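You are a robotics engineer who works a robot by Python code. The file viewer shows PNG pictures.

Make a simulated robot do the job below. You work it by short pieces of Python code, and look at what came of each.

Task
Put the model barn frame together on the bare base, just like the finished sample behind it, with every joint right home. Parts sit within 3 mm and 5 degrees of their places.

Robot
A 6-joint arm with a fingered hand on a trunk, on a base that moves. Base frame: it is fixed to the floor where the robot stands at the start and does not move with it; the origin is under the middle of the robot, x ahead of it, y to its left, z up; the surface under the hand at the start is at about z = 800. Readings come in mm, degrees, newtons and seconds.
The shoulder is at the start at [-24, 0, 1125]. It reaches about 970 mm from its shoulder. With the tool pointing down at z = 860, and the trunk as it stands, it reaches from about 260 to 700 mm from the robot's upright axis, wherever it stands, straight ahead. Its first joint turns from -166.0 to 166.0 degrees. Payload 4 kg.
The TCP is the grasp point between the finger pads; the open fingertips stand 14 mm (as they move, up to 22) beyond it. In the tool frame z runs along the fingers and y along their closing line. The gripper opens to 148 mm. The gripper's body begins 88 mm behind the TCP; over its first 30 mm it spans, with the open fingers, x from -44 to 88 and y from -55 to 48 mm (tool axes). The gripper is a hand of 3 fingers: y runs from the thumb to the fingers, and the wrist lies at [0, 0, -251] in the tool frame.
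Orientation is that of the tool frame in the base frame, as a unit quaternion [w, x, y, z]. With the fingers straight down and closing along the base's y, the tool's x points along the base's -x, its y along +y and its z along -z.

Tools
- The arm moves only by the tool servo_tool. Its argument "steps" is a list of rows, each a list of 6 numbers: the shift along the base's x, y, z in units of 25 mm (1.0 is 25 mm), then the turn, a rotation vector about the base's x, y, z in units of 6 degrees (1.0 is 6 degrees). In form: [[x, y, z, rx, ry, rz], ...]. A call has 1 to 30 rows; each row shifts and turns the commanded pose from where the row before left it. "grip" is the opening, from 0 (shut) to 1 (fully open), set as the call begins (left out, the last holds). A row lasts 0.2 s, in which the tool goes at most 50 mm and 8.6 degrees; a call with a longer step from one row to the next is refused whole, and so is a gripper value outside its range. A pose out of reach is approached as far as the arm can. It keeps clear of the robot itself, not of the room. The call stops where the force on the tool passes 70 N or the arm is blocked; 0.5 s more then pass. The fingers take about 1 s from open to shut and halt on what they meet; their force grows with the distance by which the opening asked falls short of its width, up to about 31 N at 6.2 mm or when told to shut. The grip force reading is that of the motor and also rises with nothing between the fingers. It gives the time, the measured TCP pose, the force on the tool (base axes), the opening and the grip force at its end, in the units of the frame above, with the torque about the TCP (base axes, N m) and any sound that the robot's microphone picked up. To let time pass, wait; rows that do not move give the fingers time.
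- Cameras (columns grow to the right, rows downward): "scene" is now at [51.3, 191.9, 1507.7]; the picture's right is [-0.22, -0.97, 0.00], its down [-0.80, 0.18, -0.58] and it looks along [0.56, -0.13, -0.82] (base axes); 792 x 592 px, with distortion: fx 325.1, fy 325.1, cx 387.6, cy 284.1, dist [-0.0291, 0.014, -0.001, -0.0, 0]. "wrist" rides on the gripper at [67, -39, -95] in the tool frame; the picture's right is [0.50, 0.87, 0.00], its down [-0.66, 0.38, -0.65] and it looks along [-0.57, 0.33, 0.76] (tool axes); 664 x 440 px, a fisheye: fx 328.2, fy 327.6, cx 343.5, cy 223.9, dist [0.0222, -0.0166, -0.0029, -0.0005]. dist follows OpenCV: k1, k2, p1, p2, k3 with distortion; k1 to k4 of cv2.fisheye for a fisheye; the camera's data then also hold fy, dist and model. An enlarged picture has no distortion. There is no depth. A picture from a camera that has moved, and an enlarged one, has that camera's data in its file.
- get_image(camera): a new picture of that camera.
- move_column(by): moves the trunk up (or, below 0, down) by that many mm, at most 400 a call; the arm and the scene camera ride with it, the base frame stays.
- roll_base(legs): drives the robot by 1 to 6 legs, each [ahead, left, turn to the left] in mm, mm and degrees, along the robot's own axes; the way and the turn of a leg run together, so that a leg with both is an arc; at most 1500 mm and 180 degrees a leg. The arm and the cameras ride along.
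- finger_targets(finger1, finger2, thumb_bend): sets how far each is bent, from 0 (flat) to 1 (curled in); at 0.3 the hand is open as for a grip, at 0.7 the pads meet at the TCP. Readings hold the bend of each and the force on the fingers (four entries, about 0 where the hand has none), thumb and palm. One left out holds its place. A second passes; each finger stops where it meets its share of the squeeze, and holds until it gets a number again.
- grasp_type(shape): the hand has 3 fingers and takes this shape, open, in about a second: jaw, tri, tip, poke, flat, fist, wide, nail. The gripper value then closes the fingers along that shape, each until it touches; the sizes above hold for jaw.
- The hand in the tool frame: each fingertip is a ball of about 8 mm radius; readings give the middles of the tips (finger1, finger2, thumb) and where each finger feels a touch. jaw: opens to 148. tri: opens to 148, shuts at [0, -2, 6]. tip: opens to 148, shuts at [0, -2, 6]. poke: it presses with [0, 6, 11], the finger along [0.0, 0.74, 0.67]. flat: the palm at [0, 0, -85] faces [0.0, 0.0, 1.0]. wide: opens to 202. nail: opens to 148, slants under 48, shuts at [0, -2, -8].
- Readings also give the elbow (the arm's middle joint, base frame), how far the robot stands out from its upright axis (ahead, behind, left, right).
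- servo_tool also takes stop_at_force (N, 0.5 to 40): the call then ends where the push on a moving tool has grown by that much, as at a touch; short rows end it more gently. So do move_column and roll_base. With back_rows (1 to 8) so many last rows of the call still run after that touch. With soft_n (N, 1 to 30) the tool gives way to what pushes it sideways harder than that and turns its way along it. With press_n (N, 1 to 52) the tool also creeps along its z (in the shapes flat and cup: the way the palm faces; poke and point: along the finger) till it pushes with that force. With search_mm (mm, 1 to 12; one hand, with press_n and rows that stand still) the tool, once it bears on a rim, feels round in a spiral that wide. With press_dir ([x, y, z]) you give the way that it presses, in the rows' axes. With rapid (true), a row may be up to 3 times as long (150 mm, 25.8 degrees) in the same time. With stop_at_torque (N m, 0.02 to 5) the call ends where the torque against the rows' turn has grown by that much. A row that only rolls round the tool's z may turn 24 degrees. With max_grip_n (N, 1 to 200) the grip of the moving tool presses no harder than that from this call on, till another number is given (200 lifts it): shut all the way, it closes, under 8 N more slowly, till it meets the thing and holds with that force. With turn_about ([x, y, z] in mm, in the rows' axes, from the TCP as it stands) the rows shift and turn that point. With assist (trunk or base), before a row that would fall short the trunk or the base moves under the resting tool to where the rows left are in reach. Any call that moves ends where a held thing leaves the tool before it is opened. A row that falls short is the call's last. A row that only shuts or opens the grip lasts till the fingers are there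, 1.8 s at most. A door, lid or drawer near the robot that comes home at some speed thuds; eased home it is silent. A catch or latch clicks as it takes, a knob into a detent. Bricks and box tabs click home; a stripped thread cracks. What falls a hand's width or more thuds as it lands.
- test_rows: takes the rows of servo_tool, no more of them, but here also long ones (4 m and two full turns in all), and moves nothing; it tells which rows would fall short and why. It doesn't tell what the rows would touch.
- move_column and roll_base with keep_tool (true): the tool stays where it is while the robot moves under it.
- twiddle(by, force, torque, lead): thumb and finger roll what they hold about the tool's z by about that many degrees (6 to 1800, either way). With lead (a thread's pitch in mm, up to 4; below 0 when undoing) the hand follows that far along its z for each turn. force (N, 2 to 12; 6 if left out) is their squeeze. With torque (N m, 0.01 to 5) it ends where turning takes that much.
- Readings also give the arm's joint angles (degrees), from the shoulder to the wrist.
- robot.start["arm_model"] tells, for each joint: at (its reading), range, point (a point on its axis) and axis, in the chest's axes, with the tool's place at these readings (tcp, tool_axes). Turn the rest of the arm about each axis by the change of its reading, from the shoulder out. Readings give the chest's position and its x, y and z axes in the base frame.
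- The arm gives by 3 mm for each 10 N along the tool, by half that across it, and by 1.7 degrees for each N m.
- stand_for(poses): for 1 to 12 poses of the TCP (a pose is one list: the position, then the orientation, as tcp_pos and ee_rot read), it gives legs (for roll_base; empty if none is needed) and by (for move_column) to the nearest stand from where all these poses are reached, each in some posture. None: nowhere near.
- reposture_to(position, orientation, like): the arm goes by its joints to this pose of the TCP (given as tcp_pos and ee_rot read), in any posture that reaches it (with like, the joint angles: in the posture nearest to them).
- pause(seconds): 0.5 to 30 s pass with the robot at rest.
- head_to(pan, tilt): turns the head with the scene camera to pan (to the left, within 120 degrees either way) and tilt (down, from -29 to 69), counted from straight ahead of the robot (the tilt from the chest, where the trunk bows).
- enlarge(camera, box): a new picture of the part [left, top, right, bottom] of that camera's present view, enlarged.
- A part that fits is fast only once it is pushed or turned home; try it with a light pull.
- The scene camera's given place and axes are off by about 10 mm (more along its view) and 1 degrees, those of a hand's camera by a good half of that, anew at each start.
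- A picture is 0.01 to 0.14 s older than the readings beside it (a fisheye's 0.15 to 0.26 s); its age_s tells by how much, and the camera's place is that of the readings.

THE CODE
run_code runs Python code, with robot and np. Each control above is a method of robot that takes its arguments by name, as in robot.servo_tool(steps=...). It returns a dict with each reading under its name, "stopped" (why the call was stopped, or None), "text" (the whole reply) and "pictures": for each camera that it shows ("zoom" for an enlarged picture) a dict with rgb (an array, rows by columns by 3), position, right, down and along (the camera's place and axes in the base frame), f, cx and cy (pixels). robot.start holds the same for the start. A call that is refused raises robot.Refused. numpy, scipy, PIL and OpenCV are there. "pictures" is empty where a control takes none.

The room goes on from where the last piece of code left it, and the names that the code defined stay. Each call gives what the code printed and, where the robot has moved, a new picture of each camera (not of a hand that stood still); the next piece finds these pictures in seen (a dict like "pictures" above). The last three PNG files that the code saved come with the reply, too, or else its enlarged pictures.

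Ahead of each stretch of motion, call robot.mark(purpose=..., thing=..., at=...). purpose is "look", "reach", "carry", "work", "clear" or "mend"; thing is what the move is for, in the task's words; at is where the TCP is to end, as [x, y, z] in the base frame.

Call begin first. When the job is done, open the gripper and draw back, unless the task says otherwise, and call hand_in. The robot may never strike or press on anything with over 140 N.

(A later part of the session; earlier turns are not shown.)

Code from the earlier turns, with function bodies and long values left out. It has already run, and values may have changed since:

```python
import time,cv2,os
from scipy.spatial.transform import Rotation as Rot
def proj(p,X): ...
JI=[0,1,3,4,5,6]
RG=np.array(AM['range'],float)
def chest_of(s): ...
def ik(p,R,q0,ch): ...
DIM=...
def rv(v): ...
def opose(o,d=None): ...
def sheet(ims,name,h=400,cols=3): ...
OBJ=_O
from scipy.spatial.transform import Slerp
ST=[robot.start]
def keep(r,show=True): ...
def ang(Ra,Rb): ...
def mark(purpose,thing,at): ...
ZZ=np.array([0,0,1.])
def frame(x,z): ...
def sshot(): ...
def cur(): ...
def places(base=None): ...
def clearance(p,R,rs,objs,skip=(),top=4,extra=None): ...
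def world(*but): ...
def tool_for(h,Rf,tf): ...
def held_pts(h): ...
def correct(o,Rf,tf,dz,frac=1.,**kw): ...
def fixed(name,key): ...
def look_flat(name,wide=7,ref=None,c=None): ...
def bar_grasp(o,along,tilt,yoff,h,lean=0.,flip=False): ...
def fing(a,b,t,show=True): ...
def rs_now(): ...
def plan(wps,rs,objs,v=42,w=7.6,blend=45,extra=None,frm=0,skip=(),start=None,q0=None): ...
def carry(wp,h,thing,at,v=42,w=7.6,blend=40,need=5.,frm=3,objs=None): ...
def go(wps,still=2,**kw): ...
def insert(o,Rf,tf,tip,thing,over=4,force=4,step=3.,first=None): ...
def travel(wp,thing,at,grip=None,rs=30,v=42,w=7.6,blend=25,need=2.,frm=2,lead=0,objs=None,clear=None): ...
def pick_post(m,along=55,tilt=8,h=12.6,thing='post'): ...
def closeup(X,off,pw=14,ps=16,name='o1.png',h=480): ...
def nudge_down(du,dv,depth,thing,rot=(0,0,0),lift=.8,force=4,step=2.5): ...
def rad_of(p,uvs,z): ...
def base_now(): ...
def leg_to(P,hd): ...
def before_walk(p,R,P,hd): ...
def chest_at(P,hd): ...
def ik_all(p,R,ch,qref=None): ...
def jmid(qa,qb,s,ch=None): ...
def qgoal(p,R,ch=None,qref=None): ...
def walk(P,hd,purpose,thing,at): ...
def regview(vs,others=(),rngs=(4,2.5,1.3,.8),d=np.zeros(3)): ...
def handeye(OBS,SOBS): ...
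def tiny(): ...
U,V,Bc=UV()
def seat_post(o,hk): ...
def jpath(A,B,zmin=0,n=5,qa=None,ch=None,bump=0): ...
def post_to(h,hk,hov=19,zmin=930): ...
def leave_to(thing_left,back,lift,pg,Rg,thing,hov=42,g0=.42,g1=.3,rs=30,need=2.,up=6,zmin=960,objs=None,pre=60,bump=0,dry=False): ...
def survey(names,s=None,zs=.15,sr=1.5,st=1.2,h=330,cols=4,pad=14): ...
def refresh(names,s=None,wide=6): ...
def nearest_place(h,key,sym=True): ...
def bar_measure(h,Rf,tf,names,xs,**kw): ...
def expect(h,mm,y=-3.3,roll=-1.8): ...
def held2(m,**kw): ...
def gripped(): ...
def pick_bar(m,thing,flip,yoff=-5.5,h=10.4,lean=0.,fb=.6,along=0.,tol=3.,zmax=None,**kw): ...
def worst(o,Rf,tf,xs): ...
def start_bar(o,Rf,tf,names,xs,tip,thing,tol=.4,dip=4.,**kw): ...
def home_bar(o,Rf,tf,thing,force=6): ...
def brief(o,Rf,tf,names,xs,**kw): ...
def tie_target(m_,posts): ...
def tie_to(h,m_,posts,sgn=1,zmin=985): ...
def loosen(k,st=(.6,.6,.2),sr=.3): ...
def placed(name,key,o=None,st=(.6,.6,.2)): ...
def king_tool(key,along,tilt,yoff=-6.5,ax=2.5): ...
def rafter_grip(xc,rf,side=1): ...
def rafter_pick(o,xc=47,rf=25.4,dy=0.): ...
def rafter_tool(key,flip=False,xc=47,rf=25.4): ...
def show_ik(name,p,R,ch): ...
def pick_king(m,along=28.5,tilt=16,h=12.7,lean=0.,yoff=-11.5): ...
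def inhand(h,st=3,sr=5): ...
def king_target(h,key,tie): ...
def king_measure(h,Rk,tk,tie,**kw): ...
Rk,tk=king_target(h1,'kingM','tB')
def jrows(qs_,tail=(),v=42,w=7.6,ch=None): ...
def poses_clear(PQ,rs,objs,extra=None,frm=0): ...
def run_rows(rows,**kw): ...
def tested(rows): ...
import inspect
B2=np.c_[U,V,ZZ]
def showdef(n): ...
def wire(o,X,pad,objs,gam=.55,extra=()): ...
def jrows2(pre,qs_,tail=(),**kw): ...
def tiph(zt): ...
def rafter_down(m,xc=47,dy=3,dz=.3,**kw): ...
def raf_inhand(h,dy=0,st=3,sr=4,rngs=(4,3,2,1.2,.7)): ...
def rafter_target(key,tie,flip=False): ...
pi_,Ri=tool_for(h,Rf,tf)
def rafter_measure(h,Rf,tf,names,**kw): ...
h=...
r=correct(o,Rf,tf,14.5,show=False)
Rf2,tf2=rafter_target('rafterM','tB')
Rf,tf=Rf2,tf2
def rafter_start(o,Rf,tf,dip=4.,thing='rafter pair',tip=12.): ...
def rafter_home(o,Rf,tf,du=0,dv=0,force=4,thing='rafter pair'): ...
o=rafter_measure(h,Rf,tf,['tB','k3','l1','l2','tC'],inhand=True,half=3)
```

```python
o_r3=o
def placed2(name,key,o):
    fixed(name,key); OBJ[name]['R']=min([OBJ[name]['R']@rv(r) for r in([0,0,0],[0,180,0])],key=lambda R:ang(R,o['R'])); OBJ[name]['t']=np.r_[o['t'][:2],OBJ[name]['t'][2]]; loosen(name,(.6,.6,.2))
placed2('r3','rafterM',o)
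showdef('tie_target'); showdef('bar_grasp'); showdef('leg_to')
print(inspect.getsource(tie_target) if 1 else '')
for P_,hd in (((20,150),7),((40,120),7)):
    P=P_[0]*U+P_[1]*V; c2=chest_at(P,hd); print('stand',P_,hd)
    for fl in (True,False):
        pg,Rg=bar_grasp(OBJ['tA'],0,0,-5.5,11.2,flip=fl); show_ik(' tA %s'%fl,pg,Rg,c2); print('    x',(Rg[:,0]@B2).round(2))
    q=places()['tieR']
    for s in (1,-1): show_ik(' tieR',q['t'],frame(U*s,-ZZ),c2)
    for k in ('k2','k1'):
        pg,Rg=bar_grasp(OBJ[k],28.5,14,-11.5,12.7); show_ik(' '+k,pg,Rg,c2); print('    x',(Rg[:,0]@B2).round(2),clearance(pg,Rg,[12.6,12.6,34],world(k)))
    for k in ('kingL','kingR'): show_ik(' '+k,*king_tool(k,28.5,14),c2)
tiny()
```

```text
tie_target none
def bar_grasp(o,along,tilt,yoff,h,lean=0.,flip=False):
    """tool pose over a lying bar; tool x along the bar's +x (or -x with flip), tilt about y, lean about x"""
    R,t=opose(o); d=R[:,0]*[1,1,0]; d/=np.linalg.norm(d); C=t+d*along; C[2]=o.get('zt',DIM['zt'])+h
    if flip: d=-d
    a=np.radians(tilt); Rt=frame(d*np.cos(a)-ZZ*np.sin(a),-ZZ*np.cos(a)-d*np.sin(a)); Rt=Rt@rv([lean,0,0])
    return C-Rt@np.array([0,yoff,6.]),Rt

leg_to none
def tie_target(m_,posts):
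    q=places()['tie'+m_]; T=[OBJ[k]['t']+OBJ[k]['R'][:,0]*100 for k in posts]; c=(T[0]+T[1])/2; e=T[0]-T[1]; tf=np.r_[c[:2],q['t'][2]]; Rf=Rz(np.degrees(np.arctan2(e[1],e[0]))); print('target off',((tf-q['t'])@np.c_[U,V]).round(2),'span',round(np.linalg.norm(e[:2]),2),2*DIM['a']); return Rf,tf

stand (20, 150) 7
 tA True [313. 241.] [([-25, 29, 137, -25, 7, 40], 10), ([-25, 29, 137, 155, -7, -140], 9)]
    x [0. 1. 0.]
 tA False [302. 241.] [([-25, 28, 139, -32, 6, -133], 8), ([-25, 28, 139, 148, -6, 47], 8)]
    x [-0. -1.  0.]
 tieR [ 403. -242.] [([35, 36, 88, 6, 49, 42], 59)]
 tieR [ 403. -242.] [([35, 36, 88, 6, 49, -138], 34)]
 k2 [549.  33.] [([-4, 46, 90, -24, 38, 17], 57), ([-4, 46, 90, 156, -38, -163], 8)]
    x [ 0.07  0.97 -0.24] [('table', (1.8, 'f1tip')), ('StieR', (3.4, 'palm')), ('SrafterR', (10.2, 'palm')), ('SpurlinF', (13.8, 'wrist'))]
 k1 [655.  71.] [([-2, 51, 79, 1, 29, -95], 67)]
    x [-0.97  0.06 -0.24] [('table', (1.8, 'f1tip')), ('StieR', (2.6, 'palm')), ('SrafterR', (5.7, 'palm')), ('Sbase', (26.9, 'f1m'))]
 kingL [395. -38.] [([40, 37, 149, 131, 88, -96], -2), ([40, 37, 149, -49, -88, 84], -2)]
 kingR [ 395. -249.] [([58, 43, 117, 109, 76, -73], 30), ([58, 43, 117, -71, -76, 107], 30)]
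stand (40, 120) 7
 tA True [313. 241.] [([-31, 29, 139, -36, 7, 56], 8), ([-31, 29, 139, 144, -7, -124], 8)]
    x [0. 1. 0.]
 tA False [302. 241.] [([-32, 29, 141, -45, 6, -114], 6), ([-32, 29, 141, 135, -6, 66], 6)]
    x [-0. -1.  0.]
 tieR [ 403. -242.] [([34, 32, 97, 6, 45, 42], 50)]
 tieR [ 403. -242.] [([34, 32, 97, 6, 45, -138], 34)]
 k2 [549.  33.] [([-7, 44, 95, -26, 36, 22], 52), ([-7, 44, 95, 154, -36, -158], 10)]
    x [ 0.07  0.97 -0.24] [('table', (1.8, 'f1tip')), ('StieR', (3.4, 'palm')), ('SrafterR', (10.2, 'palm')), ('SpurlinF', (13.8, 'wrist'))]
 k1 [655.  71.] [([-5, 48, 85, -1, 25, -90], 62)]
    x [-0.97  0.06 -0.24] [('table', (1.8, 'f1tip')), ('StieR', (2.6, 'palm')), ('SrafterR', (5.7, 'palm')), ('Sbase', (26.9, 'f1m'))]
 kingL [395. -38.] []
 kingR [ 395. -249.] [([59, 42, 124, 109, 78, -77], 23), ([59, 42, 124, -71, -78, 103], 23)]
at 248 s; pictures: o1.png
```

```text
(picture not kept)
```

```python
def virt(o,pg,Rg,dy=0):
    R,t=opose(o); return dict(name=o['name'],kind=o['kind'],Rt=Rg.T@R,tt=(t-pg)@Rg+[0,dy,0])
pl=places(); tieR=dict(pl['tieR']); best={}
for k in ('k2','k1'):
  for key in ('kingL','kingR'):
    L=[]
    for along in (28.5,31,33):
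      for tilt in (8,10,12,14,16):
        for lean in (-5,-2.5,0,2.5,5):
            hh=9.2+10.9*np.sin(np.radians(tilt))+max(0,-18*np.sin(np.radians(-lean)))*0+abs(18*np.sin(np.radians(lean)))
            pg,Rg=bar_grasp(OBJ[k],along,tilt,-11.5,hh,lean=lean); c1=[c for c in clearance(pg,Rg,[12.6,12.6,34],world(k),top=3) if c[0]!='table'][0]
            hv=virt(OBJ[k],pg,Rg,3); Rq=max([pl[key]['R'],pl[key]['R']@rv([180,0,0])],key=lambda R:tool_for(hv,R,pl[key]['t'])[1][:,2]@U); pp,Rp=tool_for(hv,Rq,pl[key]['t'])
            c2_=clearance(pp,Rp,[19,19,34],world(k)+[tieR],top=1)[0]; L.append((min(c1[1][0]-2,c2_[1][0])-abs(lean)*.3,along,tilt,lean,round(hh,1),c1,c2_))
    L.sort(key=lambda x:-x[0]); print(k,key); [print('  ',x[1:]) for x in L[:3]]
for P_,hd in (((-10,190),7),((-30,170),7),((-20,210),7),((-50,130),7)):
    P=P_[0]*U+P_[1]*V; c2=chest_at(P,hd); print('stand',P_,hd)
    pg,Rg=bar_grasp(OBJ['tA'],0,0,-5.5,11.2,flip=True); show_ik(' tA',pg,Rg,c2)
    show_ik(' tieR',tieR['t'],frame(U,-ZZ),c2)
    for k in ('k2','k1'): show_ik(' '+k,*bar_grasp(OBJ[k],31,12,-11.5,12.7),c2)
    for k in ('kingL','kingR'): show_ik(' '+k,*king_tool(k,31,12),c2)
print(RG[JI].tolist())
tiny()
```

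```text
k2 kingL
   (33, 10, -2.5, np.float64(11.9), ('StieR', (6.7, 'palm')), ('l2', (5.1, 'f2m')))
   (31, 12, -5, np.float64(13.0), ('StieR', (8.3, 'palm')), ('l2', (5.4, 'f2m')))
   (33, 10, -5, np.float64(12.7), ('StieR', (9.3, 'palm')), ('l2', (5.3, 'f2m')))
k2 kingR
   (33, 8, 0, np.float64(10.7), ('StieR', (8.0, 'palm')), ('l2', (5.8, 'f2m')))
   (31, 8, 2.5, np.float64(11.5), ('StieR', (9.0, 'palm')), ('l2', (5.5, 'f2m')))
   (31, 10, 0, np.float64(11.1), ('StieR', (6.7, 'palm')), ('l2', (5.8, 'f2m')))
k1 kingL
   (33, 12, -5, np.float64(13.0), ('StieR', (9.3, 'palm')), ('tC', (6.9, 'f2d')))
   (31, 14, -5, np.float64(13.4), ('StieR', (8.9, 'palm')), ('tC', (6.3, 'f2d')))
   (33, 14, -5, np.float64(13.4), ('StieR', (8.0, 'palm')), ('tC', (7.4, 'f2d')))
k1 kingR
   (33, 12, -5, np.float64(13.0), ('StieR', (9.3, 'palm')), ('tieR', (6.1, 'f2p')))
   (33, 14, -5, np.float64(13.4), ('StieR', (8.0, 'palm')), ('tieR', (6.8, 'f2d')))
   (31, 16, -5, np.float64(13.8), ('StieR', (7.8, 'palm')), ('tieR', (6.2, 'f2d')))
stand (-10, 190) 7
 tA [313. 241.] [([-17, 29, 134, -13, 10, 21], 13), ([-17, 29, 134, 167, -10, -159], -3)]
 tieR [ 403. -242.] [([36, 43, 75, 5, 56, 42], 59)]
 k2 [549.  35.] [([0, 50, 81, -18, 42, 7], 66), ([0, 50, 81, 162, -42, -173], -1)]
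 k1 [652.  71.] [([1, 57, 65, 2, 39, -98], 61)]
 kingL [395. -38.] [([40, 38, 141, 130, 85, -91], 6), ([40, 38, 141, -50, -85, 89], 6)]
 kingR [ 395. -249.] [([57, 47, 107, 110, 76, -67], 39), ([57, 47, 107, -70, -76, 113], 39)]
stand (-30, 170) 7
 tA [313. 241.] [([-20, 31, 130, -12, 13, 22], 17), ([-20, 31, 129, 168, -13, -158], -4)]
 tieR [ 403. -242.] [([33, 43, 74, 5, 56, 45], 59)]
 k2 [549.  35.] [([-2, 52, 76, -17, 45, 8], 66), ([-2, 52, 76, 163, -45, -172], 0)]
 k1 [652.  71.] [([-1, 59, 59, 1, 42, -96], 57)]
 kingL [395. -38.] [([35, 37, 141, 135, 85, -91], 6), ([35, 37, 141, -45, -85, 89], 6)]
 kingR [ 395. -249.] [([53, 46, 109, 113, 75, -69], 38), ([53, 46, 109, -67, -75, 111], 38)]
stand (-20, 210) 7
 tA [313. 241.] [([-14, 30, 132, -10, 11, 14], 15), ([-14, 30, 132, 170, -11, -166], -6)]
 tieR [ 403. -242.] [([36, 46, 68, 5, 60, 41], 55)]
 k2 [549.  35.] [([2, 51, 77, -17, 44, 4], 67), ([2, 52, 77, 163, -44, -176], -4)]
 k1 [652.  71.] [([2, 59, 60, 3, 42, -100], 58)]
 kingL [395. -38.] [([41, 38, 137, 129, 83, -88], 10), ([41, 38, 137, -51, -83, 92], 10)]
 kingR [ 395. -249.] [([56, 49, 102, 109, 75, -64], 40), ([56, 49, 102, -71, -75, 116], 40)]
stand (-50, 130) 7
 tA [313. 241.] [([-25, 33, 124, -11, 16, 26], 23), ([-25, 33, 124, 169, -17, -154], -5)]
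 tieR [ 403. -242.] [([29, 41, 78, 4, 55, 49], 60)]
 k2 [549.  35.] [([-6, 54, 71, -17, 49, 11], 64), ([-6, 54, 71, 163, -49, -169], 1)]
 k1 [652.  71.] [([-5, 62, 53, -1, 45, -91], 51)]
 kingL [395. -38.] [([27, 37, 143, 144, 86, -91], 4), ([27, 37, 143, -36, -86, 89], 4)]
 kingR [ 395. -249.] [([49, 44, 115, 118, 75, -72], 32), ([49, 44, 114, -62, -75, 108], 33)]
[[-164.0, 164.0], [-84.0, 118.0], [2.0, 147.0], [-164.0, 164.0], [-115.0, 115.0], [-172.0, 172.0]]
at 248 s; pictures: o1.png
```

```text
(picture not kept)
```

```python
P=-20*U+210*V; hd=7.; ch=chest_of(ST[0]); p0,R0=cur()
pgA,RgA=bar_grasp(OBJ['tA'],0,0,-5.5,11.2,flip=True); pw_,Rw_=before_walk(pgA+[0,0,230],RgA,P,hd); print((pw_@B2).round())
qw=ik(pw_,Rw_,[-14,5,0,130,-5,40,10],ch)[0]; print(qw.round())
b1=p0+R0@[0,0,-26]; b2=p0+R0@[0,0,-45]+[0,0,45]; q2=ik(b2,R0,ST[0]['joint angles'],ch)[0]
print(clearance(*o_r3['tool'],[33,33,26],world(),top=4))
for f,dq1 in ((.5,0),(.4,-5),(.4,-10)):
    qm=q2+(qw-q2)*f; qm[1]+=dq1
    rows,PQ,qq=jrows2([(b1,R0),(b2,R0)],[qm,qw]); print(f,dq1,len(rows),PQ[0][:,2].max().round(),poses_clear(PQ,[33,33,26],world(),frm=10))
tiny()
```

```text
[ 278. -193. 1048.]
[-15.  -2.   0. 126.  -3.  49.   7.]
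[('r3', (0.8, 'f2tip')), ('tB', (5.3, 'thd')), ('k3', (9.2, 'thd')), ('pC', (20.3, 'palm'))]
0.5 0 20 1048.0 [('r3', (-5.0, 'f2tip', '32/142')), ('k3', (8.0, 'f2d', '34/142')), ('tB', (41.1, 'f2tip', '66/142')), ('pE', (51.9, 'f2d', '56/142'))]
0.4 -5 19 1048.0 [('r3', (4.9, 'f2d', '33/142')), ('k3', (23.7, 'f2d', '33/142')), ('pC', (55.9, 'thm', '10/142')), ('l1', (60.7, 'thm', '10/142'))]
0.4 -10 19 1070.0 [('r3', (19.1, 'f2tip', '28/142')), ('k3', (30.4, 'thtip', '18/142')), ('pC', (56.4, 'thm', '10/142')), ('l1', (61.3, 'thm', '10/142'))]
at 248 s; pictures: o1.png
```

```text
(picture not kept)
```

```python
print(clearance(*o_r3['tool'],[39,39,26],world(),top=4))
qm=q2+(qw-q2)*.4; qm[1]+=-10
mark('clear','rafter pair',b2); fing(.532,.532,.603)
r=go([(b1,R0),(p0+R0@[0,0,-38]+[0,0,14],R0)],v=16,still=0,show=False,blend=8,ease=False,stop_at_force=None) if False else go([(b1,R0),(p0+R0@[0,0,-38]+[0,0,14],R0)],v=16,still=0,show=False,blend=8,ease=False); print(r['force'],r['finger forces'],r['stopped'])
rows,PQ,qq=jrows2([(b2,R0)],[qm,qw]); c=poses_clear(PQ,[39,39,30],world(),frm=0); print(c)
if c[0][1][0]>8 and not r['stopped'] and tested(rows):
    mark('reach','tie beam',pgA); r=run_rows(rows,grip=.3)
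    s=sshot(); ims=survey(['r3','k3','tB','tC'],s=s,zs=1.0); sheet(ims,'o1.png',h=400,cols=4)
```

```text
[('r3', (3.1, 'thtip')), ('tB', (5.3, 'thd')), ('k3', (9.2, 'thd')), ('pC', (20.3, 'palm'))]
F [1.0, 0.1, -0.7] {'bend': [0.53, 0.53, 0.6], 'finger forces': [0.0, 0.0, 0.0, 0.0, 0.0, 0.0], 'fingertips': [[34.0, 20.5, 5.9], [-33.8, 19.1, 6.1], [0.1, -26.2, 6.2]], 'touch': None}
[-0.1, 0.2, 0.4] [0.0, 0.0, 0.1, 0.0, 0.1, 0.0] None
[('r3', (17.8, 'f2tip', '24/137')), ('k3', (29.2, 'thtip', '13/137')), ('pC', (35.9, 'thp', '0/137')), ('l1', (37.7, 'thm', '0/137'))]
18 rows: every row is in reach
F [0.6, 0.5, 0.2] ff [0.0, 0.0, 0.0, 0.0, 0.0, 0.0] None q [-15.4, -1.8, 0.0, 125.2, -2.9, 49.2, 7.6] t 253.9
rafterM off [-0.2 -0.1 -0. ] turn [ 0.5  1.1 -0.2] | kingM off [0. 0. 0.] turn [ 0. -0. -0.] | tieM off [0.3 0.1 0.2] turn [-0.4  0.1 -0.1] | tieL off [0.8 0.3 0.6] turn [-0.2 -0.3 -0.2] |
at 254 s; pictures: scene, wrist
```

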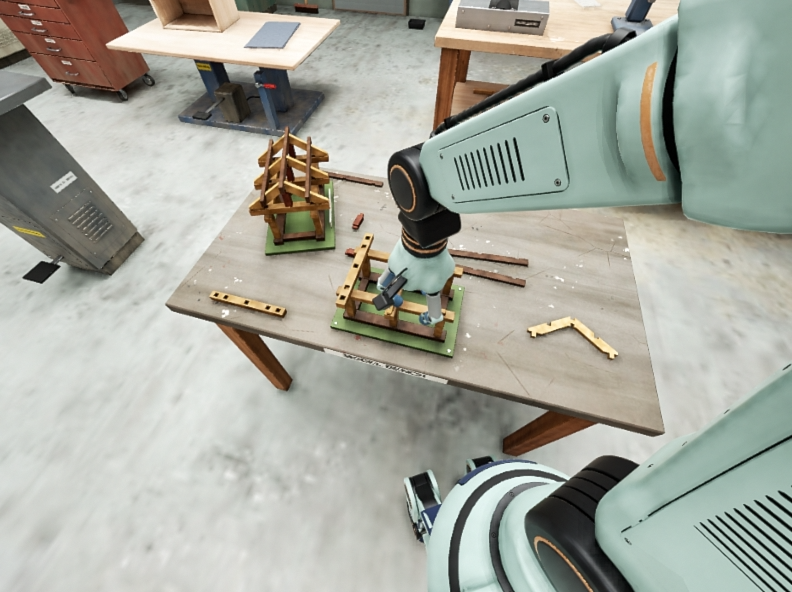

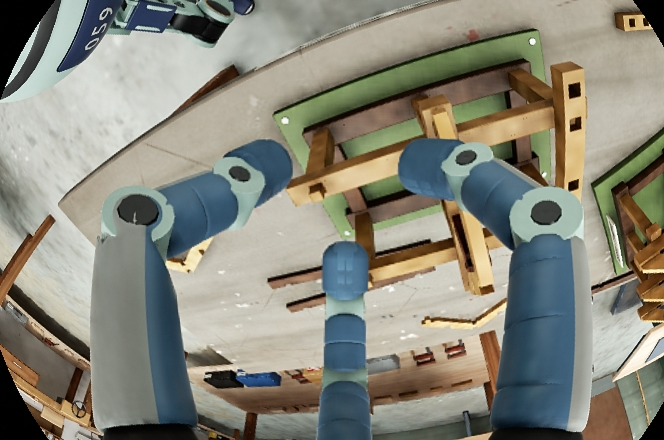

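```python
OBJ['r3']['R']=places()['rafterM']['R'].copy(); OBJ['r3']['t']=np.r_[OBJ['tB']['t'][:2],places()['rafterM']['t'][2]]; loosen('r3',(.6,.6,.2))
OBJ['k3']['R']=Rk.copy(); OBJ['k3']['t']=OBJ['r3']['t'].copy(); loosen('k3',(.6,.6,.2))
r=walk(P,hd,'reach','tie beam',pgA)
pgA,RgA=bar_grasp(OBJ['tA'],0,0,-5.5,11.2,flip=True); print((cur()[0]@B2).round(),ang(cur()[1],RgA))
wp=[(pgA+[0,0,48],RgA)]; qs,inf,c=plan(wp,rs_now(),world())
if c[0][1][0]>10 and not r['stopped']:
    r=go(wp,v=42,show=False); print(r['joint angles'])
    m=look_flat('tA',wide=12); sheet([m['im']],'o1.png',h=440)
```

```text
stand (u,v) [-26. 217.] heading 7.2 stopped None t 259.9
[ 311.  250. 1047.] 0.43338480146262
{'err': 0.0, 'margin': [149.0, 82.0, 15.0, 159.0, 66.0, 164.0], 'maxstep': 6.0, 'n': 7, 'end': [-13.0, 22.0, 0.0, 132.0, -5.0, 18.0, 8.0]} 
  [('tA', (35.0, 'f1tip', '16/16')), ('table', (50.9, 'f1tip', '16/16')), ('Sbase', (140.9, 'f1d', '16/16')), ('SpurlinN', (144.8, 'palm', '16/16')), ('StieR', (150.6, 'f1m', '15/16'))]
[-12.9, 21.9, 0.0, 132.3, -5.7, 18.7, 9.1]
fit: [('w192', 'tA', 206, 0.09), ('w192', 'tA', 140, 0.21)]
tA shift [-0.9  1.6  0. ] table 799.5
at 262 s; pictures: scene, wrist, o1.png
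```

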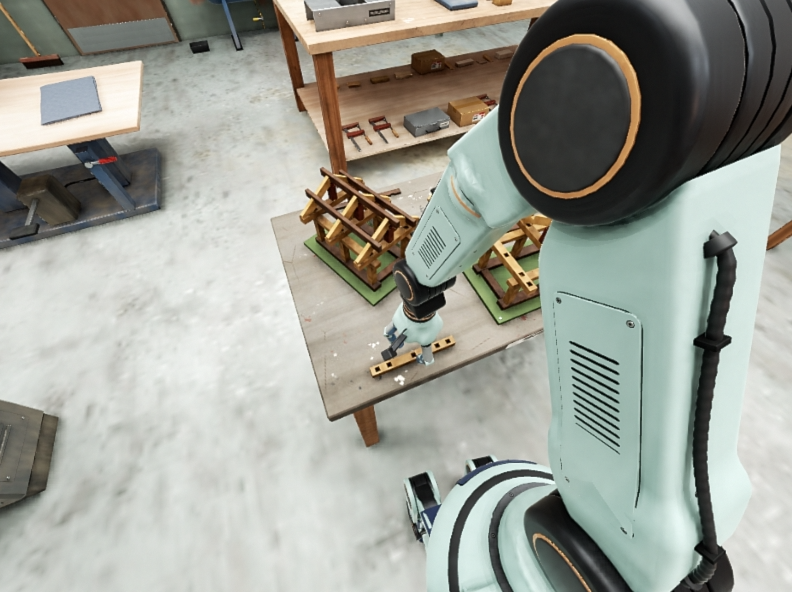

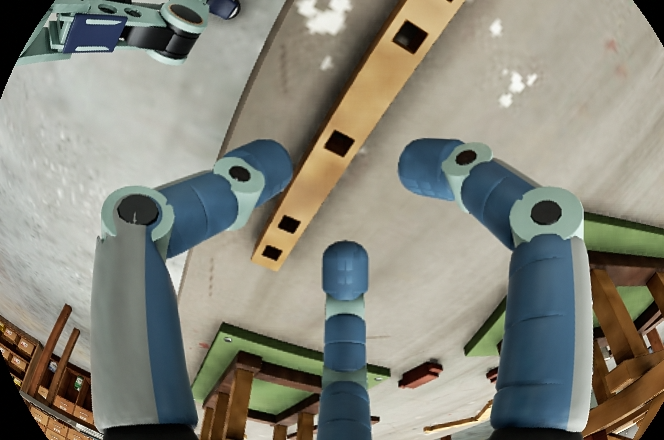

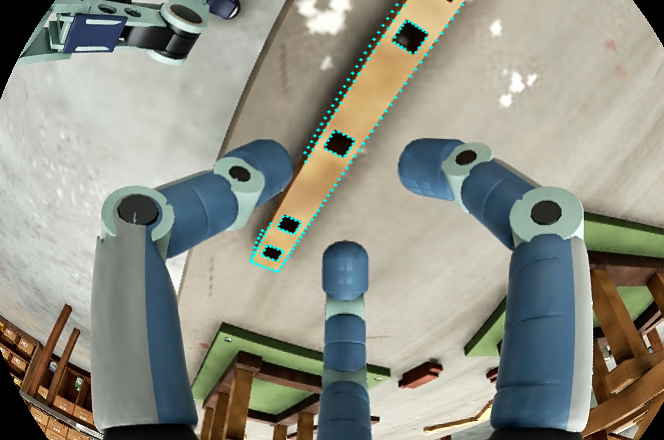

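```python
h=pick_bar(m,'tie beam',True,h=11.2,max_grip_n=22)
if h:
    Rf,tf=tie_target('R',['pC','pF']); Rf=max([Rf,Rf@rv([0,0,180])],key=lambda R:(tool_for(h,R,tf)[1][:,0]@U)); pi_,Ri=tool_for(h,Rf,tf); p0,R0=cur()
    sl=Slerp([0,1],Rot.from_matrix([R0,Ri])); Wp=lambda u,v,z:u*U+v*V+ZZ*z
    wp=[(p0+[0,0,60],R0),(Wp(325,150,990),sl(.2).as_matrix()),(Wp(355,-20,1062),sl(.62).as_matrix()),(Wp(395,-190,1062),sl(.97).as_matrix()),(pi_+[0,0,75],Ri),(pi_+[0,0,17],Ri)]
    qs,inf,c=plan(wp,rs_now(),world('tA'),40,7.6,45,extra=held_pts(h),frm=3); print(clearance(pi_,Ri,[36]*3,world('tA')))
tiny()
```

```text
F [0.1, 0.1, -0.2] ff [0.0, 0.0, 0.0, 0.0, 0.1, 0.0] None
fit: [('w193', 'tA', 229, 0.09), ('w193', 'tA', 178, 0.14)]
grasp point in tool [-0.1 -5.7  7.7] tip height 10.3 axis [-1.   -0.01 -0.  ]
F [0.0, -0.1, 1.6] {'bend': [0.6, 0.6, 0.66], 'finger forces': [8.2, 7.9, 0.0, 0.0, 15.5, 0.0], 'fingertips': [[22.2, 13.6, 7.3], [-23.4, 13.1, 6.0], [-0.4, -17.8, 6.7]], 'touch': [[23.2, 8.1, 6.2], [-22.2, 8.0, 6.9], [-0.2, -11.6, 7.5]]}
target off [0.02 0.26] span 120.48 120.43410549404469
{'err': 0.0, 'margin': [126.0, 71.0, 15.0, 156.0, 43.0, 131.0], 'maxstep': 8.0, 'n': 20, 'end': [38.0, 47.0, 0.0, 61.0, 6.0, 66.0, 40.0]} 
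  [('pF', (7.8, 'held', '58/58')), ('pC', (7.8, 'held', '58/58')), ('l1', (16.3, 'held', '58/58')), ('l2', (16.9, 'held', '58/58')), ('r3', (34.1, 'held', '45/58'))]
[('l1', (12.4, 'f1d')), ('l2', (12.8, 'f2d')), ('pC', (19.0, 'f1d')), ('pF', (19.5, 'f2d'))]
at 265 s; pictures: scene, wrist, o1.png
```

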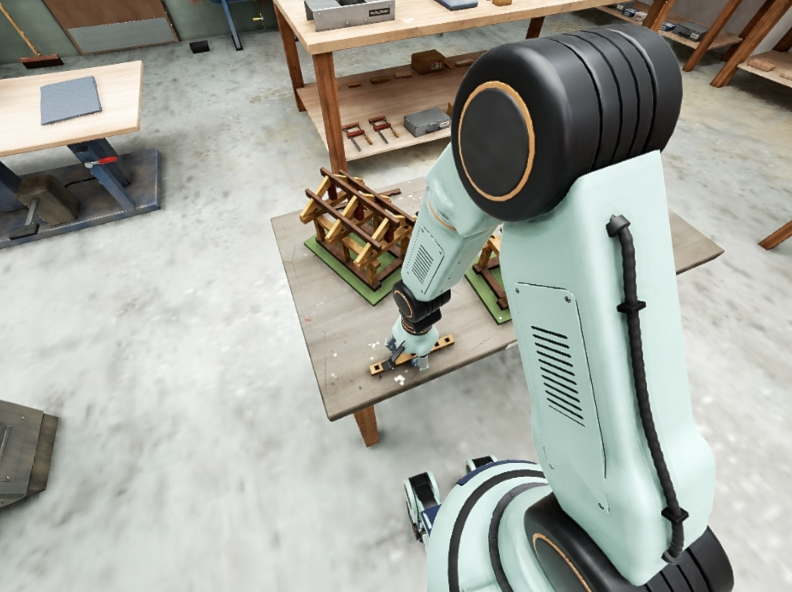

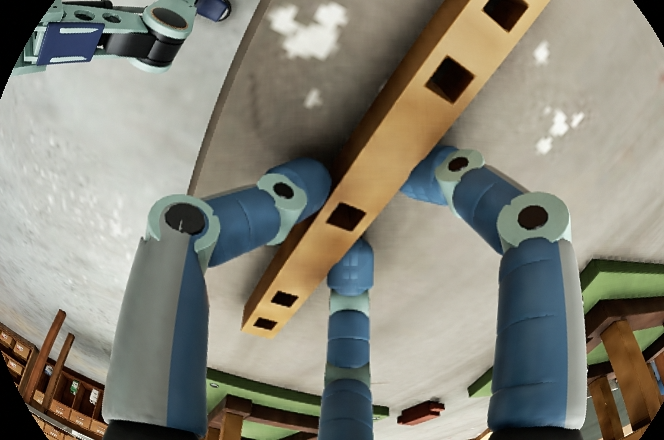

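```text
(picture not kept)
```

```python
wp[-1]=(pi_+[0,0,20],Ri)
if carry(wp,h,'tie beam',pi_,v=40,blend=45,need=5) and gripped():
    names=['pC','pF','l1','l2','tB','r3']
    o=bar_measure(h,Rf,tf,names,(-60.2,60.2),half=6,use_scene=False)
```

```text
{'err': 0.0, 'margin': [126.0, 71.0, 15.0, 156.0, 43.0, 131.0], 'maxstep': 8.0, 'n': 20, 'end': [38.0, 47.0, 0.0, 61.0, 6.0, 67.0, 40.0]} 
  [('pF', (10.2, 'held', '57/57')), ('pC', (10.2, 'held', '57/57')), ('l1', (19.3, 'held', '57/57')), ('l2', (19.9, 'held', '57/57')), ('r3', (34.5, 'held', '45/57'))]
F [-0.4, 0.2, -0.9] ff [7.5, 7.5, 0.0, 0.1, 15.1, 0.0] left [ 0.2 -1.7  0.3] None
res [(89, 0.05), (38, 0.26), (140, 0.04), (150, 0.21), (135, 0.29), (31, 0.25), (69, 0.2), (48, 0.39)] off [-1.4 -2.3 -3.1] in hand [ 0.1 -3.7  7.8] moved [ 0.2 -0.4 -0.3] 2.0
  at -60.2 to go [  1.51  -0.84 -16.16]  at 60.2 to go [  1.5    0.07 -17.68]  turn [ 0.97 -0.73 -0.44]
at 269 s; pictures: scene, wrist, o1.png
```

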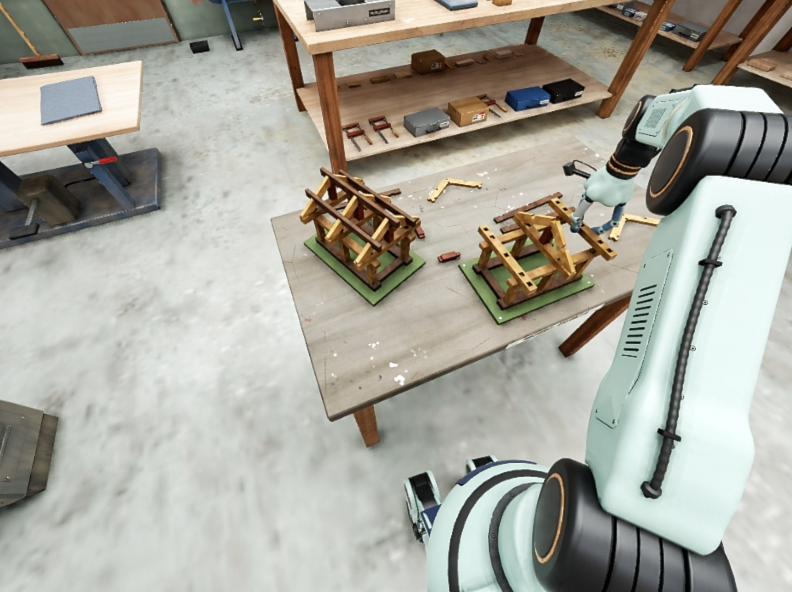

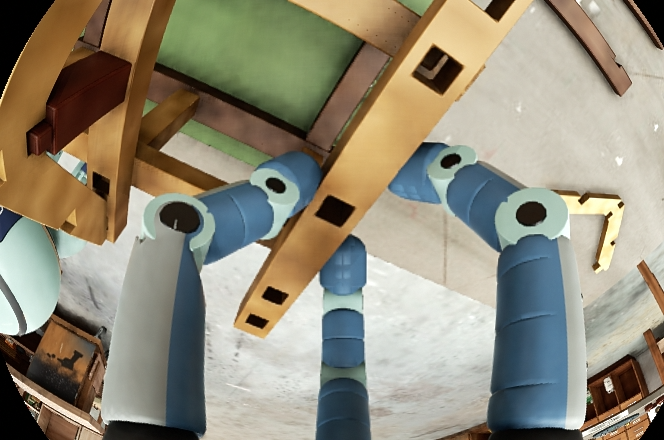

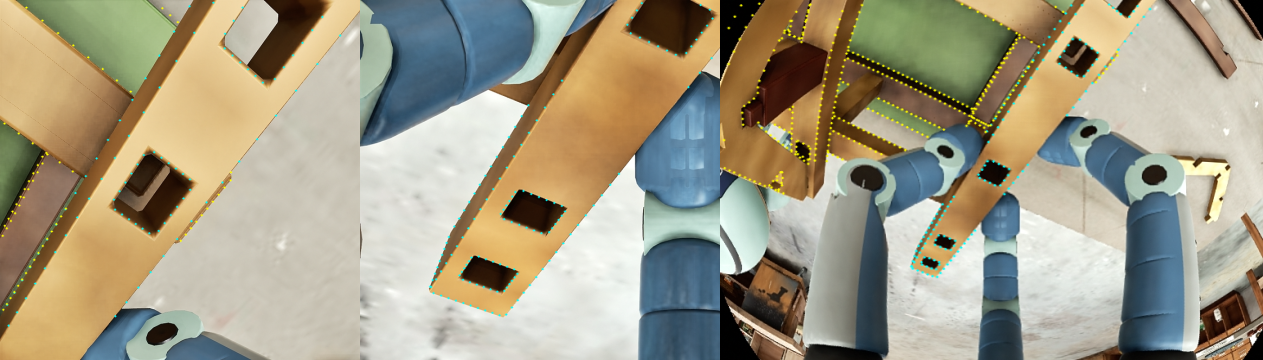

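```python
h.update(Rt=o['Rt'],tt=o['tt'],off=o['off'])
o=bar_measure(h,Rf,tf,names,(-60.2,60.2),half=4)
print({k:np.round(v,2) for k,v in o['VD'].items()})
```

```text
res [(97, 0.06), (50, 0.19), (26, 0.15), (132, 0.05), (152, 0.25), (135, 0.07), (31, 0.14), (90, 0.27), (159, 0.11), (34, 0.09), (68, 0.15), (627, 0.29), (51, 0.25), (95, 0.43), (146, 0.32), (137, 0.22), (110, 0.19), (140, 0.55), (33, 0.14), (72, 0.14), (59, 0.52)] off [-1.5 -1.8 -1.8] in hand [ 0.2 -3.8  7.5] moved [ 0.1 -0.1 -0.3] 0.3
  at -60.2 to go [  1.34  -1.88 -18.28]  at 60.2 to go [  1.33   0.01 -18.74]  turn [ 2.05 -0.21 -0.9 ]
{195: array([-1.64, -0.31,  0.73, -0.05,  0.22, -0.19]), 196: array([ 1.5 ,  5.05,  2.41,  0.24, -0.02, -0.21])}
at 269 s; pictures: o1.png
```

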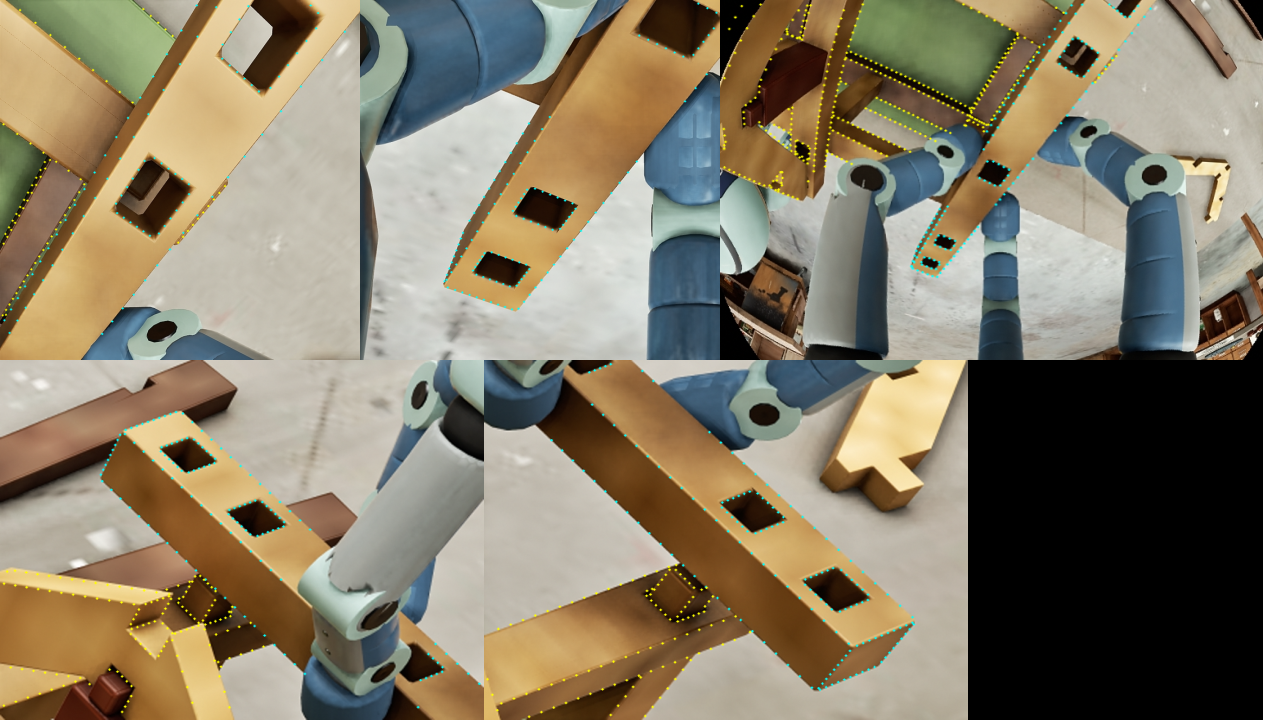

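```python
mark('carry','tie beam',pi_); r=correct(o,Rf,tf,11.3+3.0,show=False); print(r['force'])
h.update(Rt=o['Rt'],tt=o['tt'],off=o['off'])
o1=bar_measure(h,Rf,tf,names,(-60.2,60.2),half=3,use_scene=False,show=False)
o=bar_measure(h,Rf,tf,names,(-60.2,60.2),half=3,show=False,extra_free=('pC','pF'))
Rf2,tf2=tie_target('R',['pC','pF']); print([((OBJ[k]['t']+OBJ[k]['R'][:,0]*100-(o['t']+o['R']@[x,0,0]))@B2).round(2) for k,x in(('pC',-60.2),('pF',60.2))])
im,q,z=wire(o,[tf+Rf@[-60.2,0,0]+ZZ*15],16,[(o,(0,255,255)),(OBJ['pC'],(255,255,0))],gam=.7)
sheet([im,(255*(z['rgb']/255.)**.6).astype(np.uint8),o['ims'][-2],o['ims'][-1]],'o1.png',h=420,cols=4)
```

```text
move [ 1.54 -0.79 -4.36] [ 2.02  0.39 -0.9 ]
[0.2, -0.1, -0.8]
  at -60.2 to go [  0.14   1.34 -12.43]  at 60.2 to go [  0.13   0.13 -12.01]  turn [0.12 0.2  0.58]
  at -60.2 to go [ -0.51   0.58 -14.42]  at 60.2 to go [ -0.52   0.07 -14.73]  turn [ 0.24 -0.15  0.25]
target off [-10.02  18.63] span 110.5 120.43410549404469
[array([-15.83,  25.18,   5.14]), array([ -5.28,  12.22, -16.38])]
at 270 s; pictures: scene, wrist, o1.png
```

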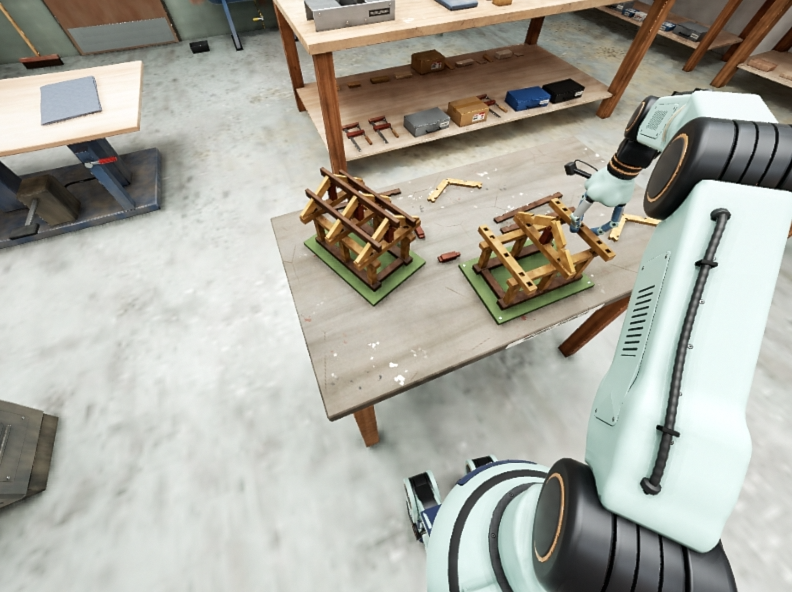

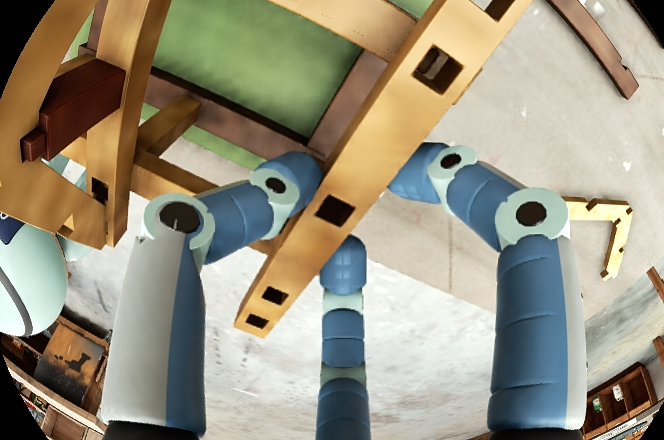

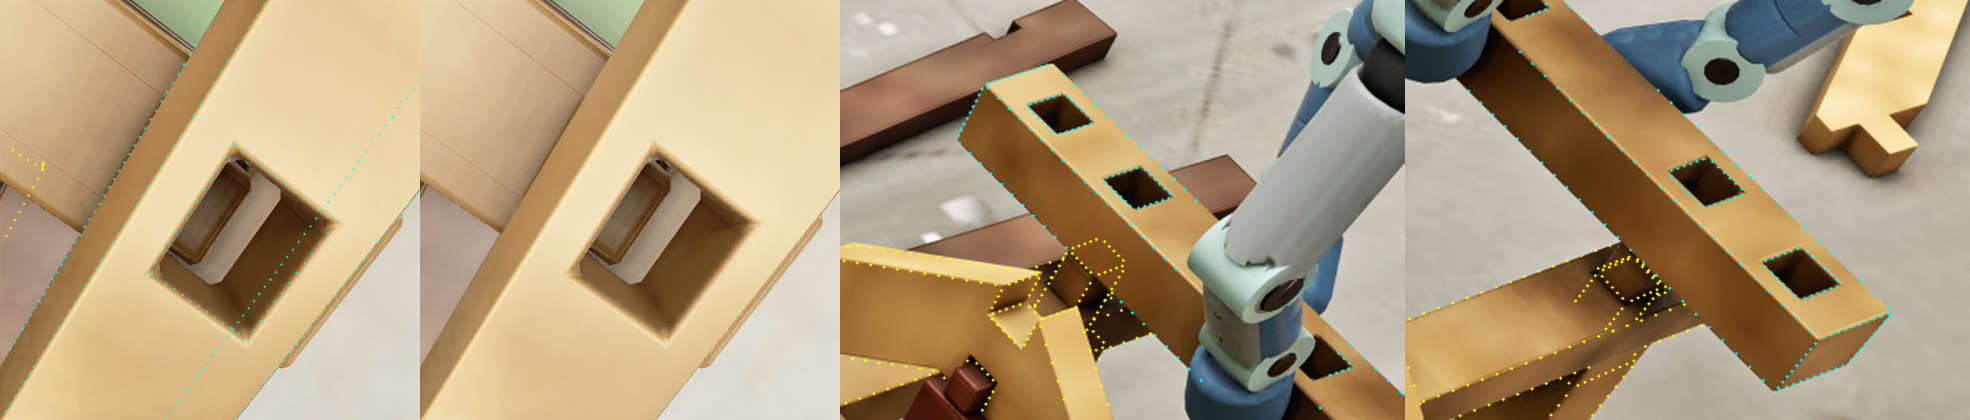

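```python
fixed('pC','postFR'); fixed('pF','postNR')
for k in ('pC','pF'): loosen(k,(.6,.6,.2)); OBJ[k]['t']=OBJ[k]['t']+V*.26
o=bar_measure(h,Rf,tf,names,(-60.2,60.2),half=3,show=False)
im,q,z=wire(o,[tf+Rf@[-60.2,0,0]+ZZ*15],14,[(o,(0,255,255)),(OBJ['pC'],(255,255,0))],gam=.7)
sheet([im,o['ims'][-2],o['ims'][-1]],'o1.png',h=560,cols=4)
```

```text
at -60.2 to go [ -0.45   0.92 -15.08]  at 60.2 to go [ -0.45   0.7  -15.11]  turn [ 0.21 -0.02  0.11]
at 270 s; pictures: none, as the robot has not moved
```

View o1.png

```text
The path o1.png is not an absolute path, it should start with `/`. Maybe you meant /o1.png?
```

```python
import os; print(os.getcwd())
sheet([im,o['ims'][-2],o['ims'][-1]],'o2.png',h=560,cols=4)
```

```text
/workdir/runs/start0
at 270 s; pictures: none, as the robot has not moved
```

View /workdir/runs/start0/o2.png

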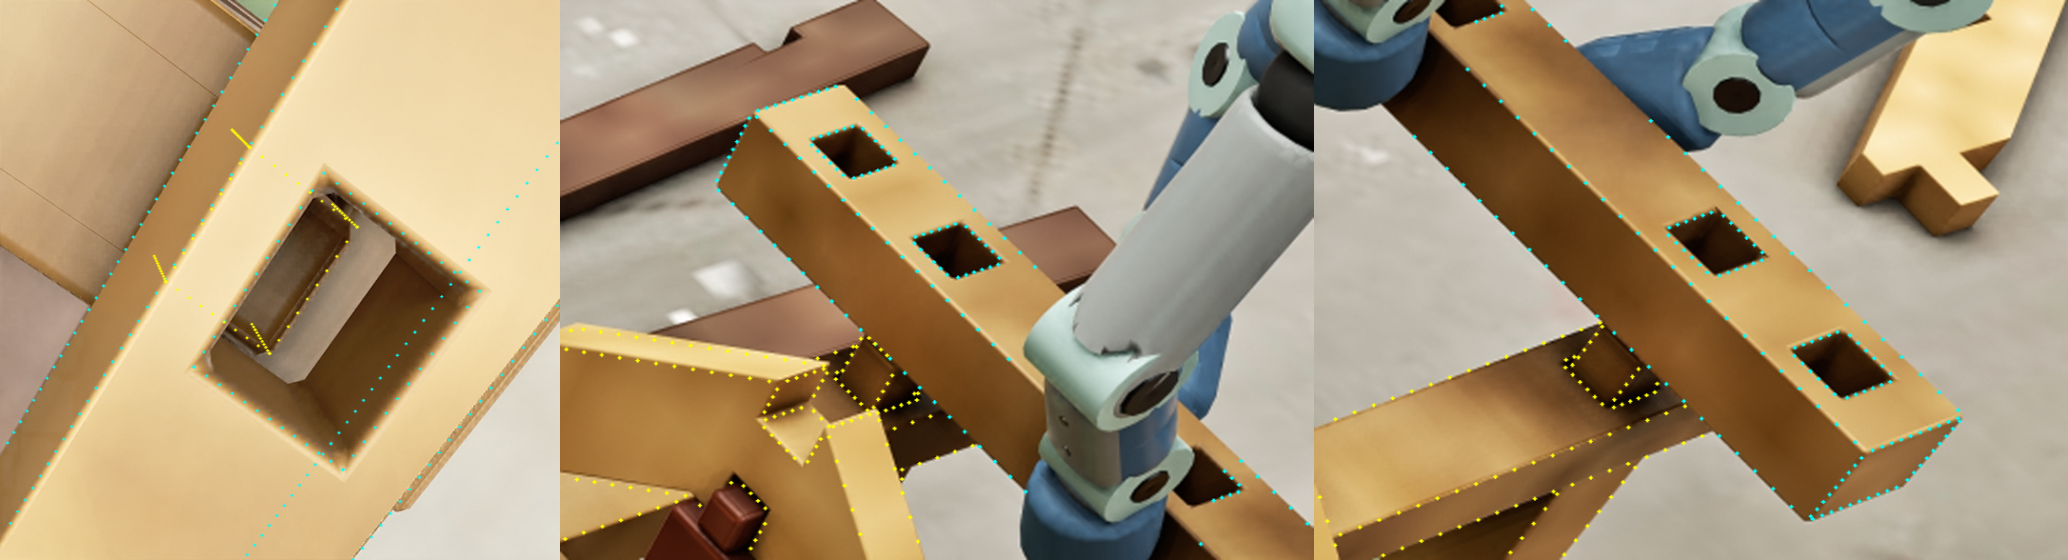

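```python
def bar_start(o,Rf,tf,tip,thing,dip=4.): return rafter_start(o,Rf,tf,dip=dip,thing=thing,tip=tip)
r=bar_start(o,Rf,tf,11.3,'tie beam')
h.update(Rt=o['Rt'],tt=o['tt'],off=o['off'])
o=bar_measure(h,Rf,tf,names,(-60.2,60.2),half=3,show=False); sheet([o['ims'][i] for i in(0,-2,-1)],'o1.png',h=400,cols=4)
```

```text
side [ -0.44   0.78 -15.11] turn [ 0.21 -0.02  0.11]
[-0.2, -0.5, 1.3] [0.04, -0.09, 0.02] [8.0, 7.5, 0.0, 0.0, 15.7, 0.0] stopped in row 7: the force on the tool changed by as much as was asked; the commanded pose now lies on the row's line, as far along as the tool got
  at -60.2 to go [ -0.05   0.35 -11.44]  at 60.2 to go [-0.14  0.68 -6.84]  turn [-0.24  2.19 -0.16]
at 272 s; pictures: scene, wrist, o1.png
```

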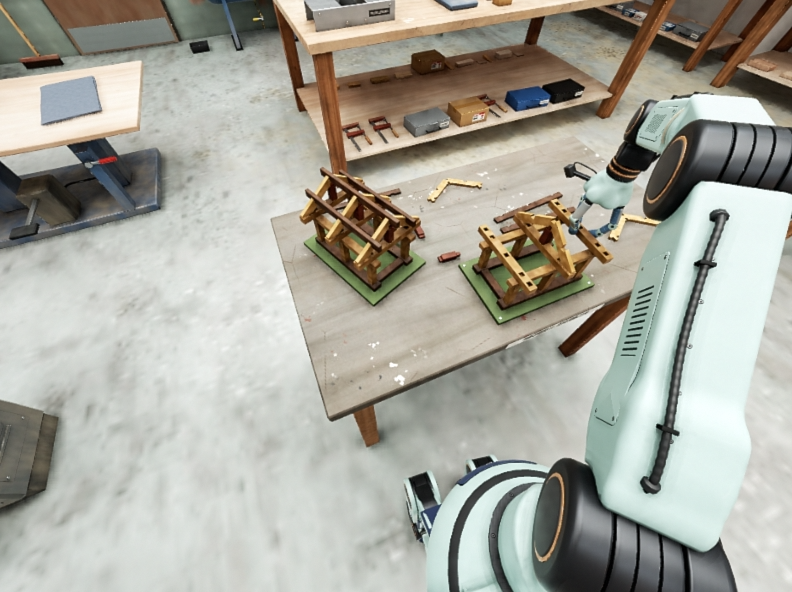

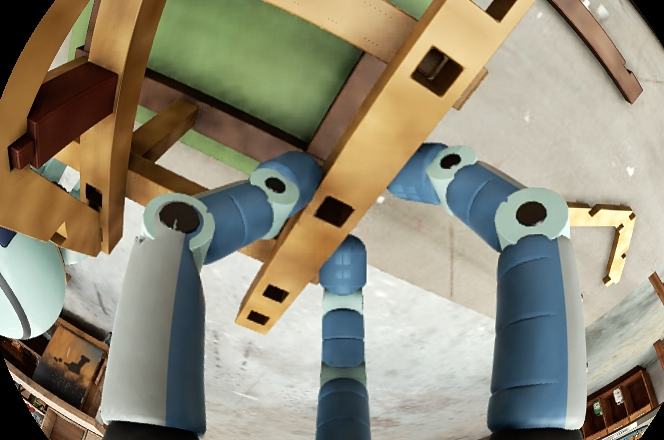

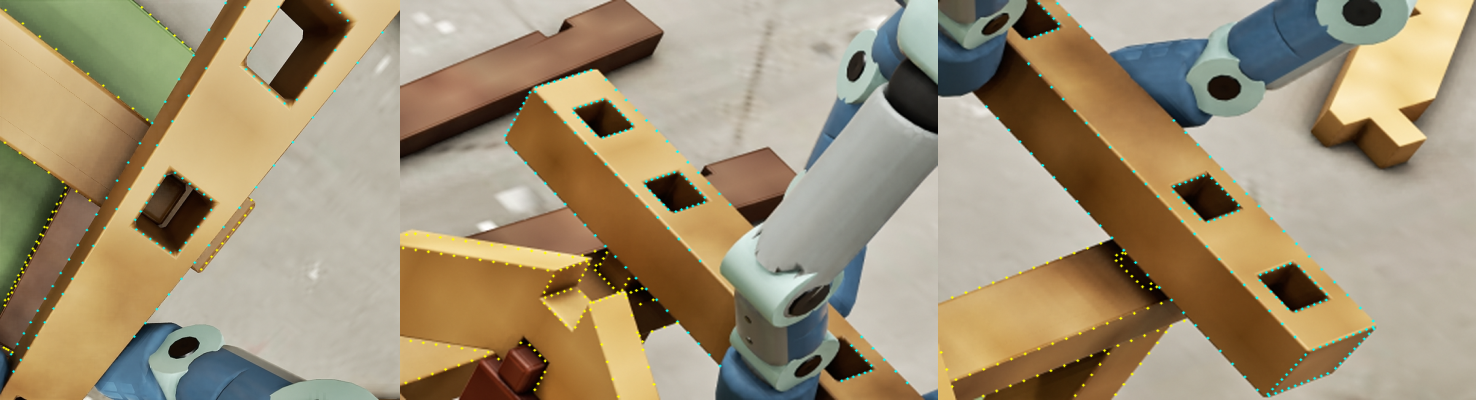

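```python
im,q,z=wire(o,[tf+Rf@[-60.2,0,0]+ZZ*10],9,[(o,(0,255,255)),(OBJ['pC'],(255,255,0))],gam=.6)
# lower rim of the mortise
X=np.array([[-60.22+sx*5.63,sy*5.63,-DIM['th']/2] for sx,sy in((-1,-1),(1,-1),(1,1),(-1,1),(-1,-1))])@o['R'].T+o['t']
for a,b in zip(X,X[1:]):
    for u in proj(q,a+(b-a)*np.linspace(0,1,14)[:,None]): cv2.circle(im,(int(u[0]),int(u[1])),2,(255,0,0),-1)
c0=X[:4].mean(0); uv=proj(q,np.array([c0,c0+U*3,c0+V*3])); print(uv.round()); print((q['position']-c0)@B2)
sheet([im,(255*(z['rgb']/255.)**.5).astype(np.uint8)],'o1.png',h=664)
```

```text
[[331. 304.]
 [383. 227.]
 [269. 259.]]
[  5.69  27.16 109.23]
at 272 s; pictures: o1.png
```

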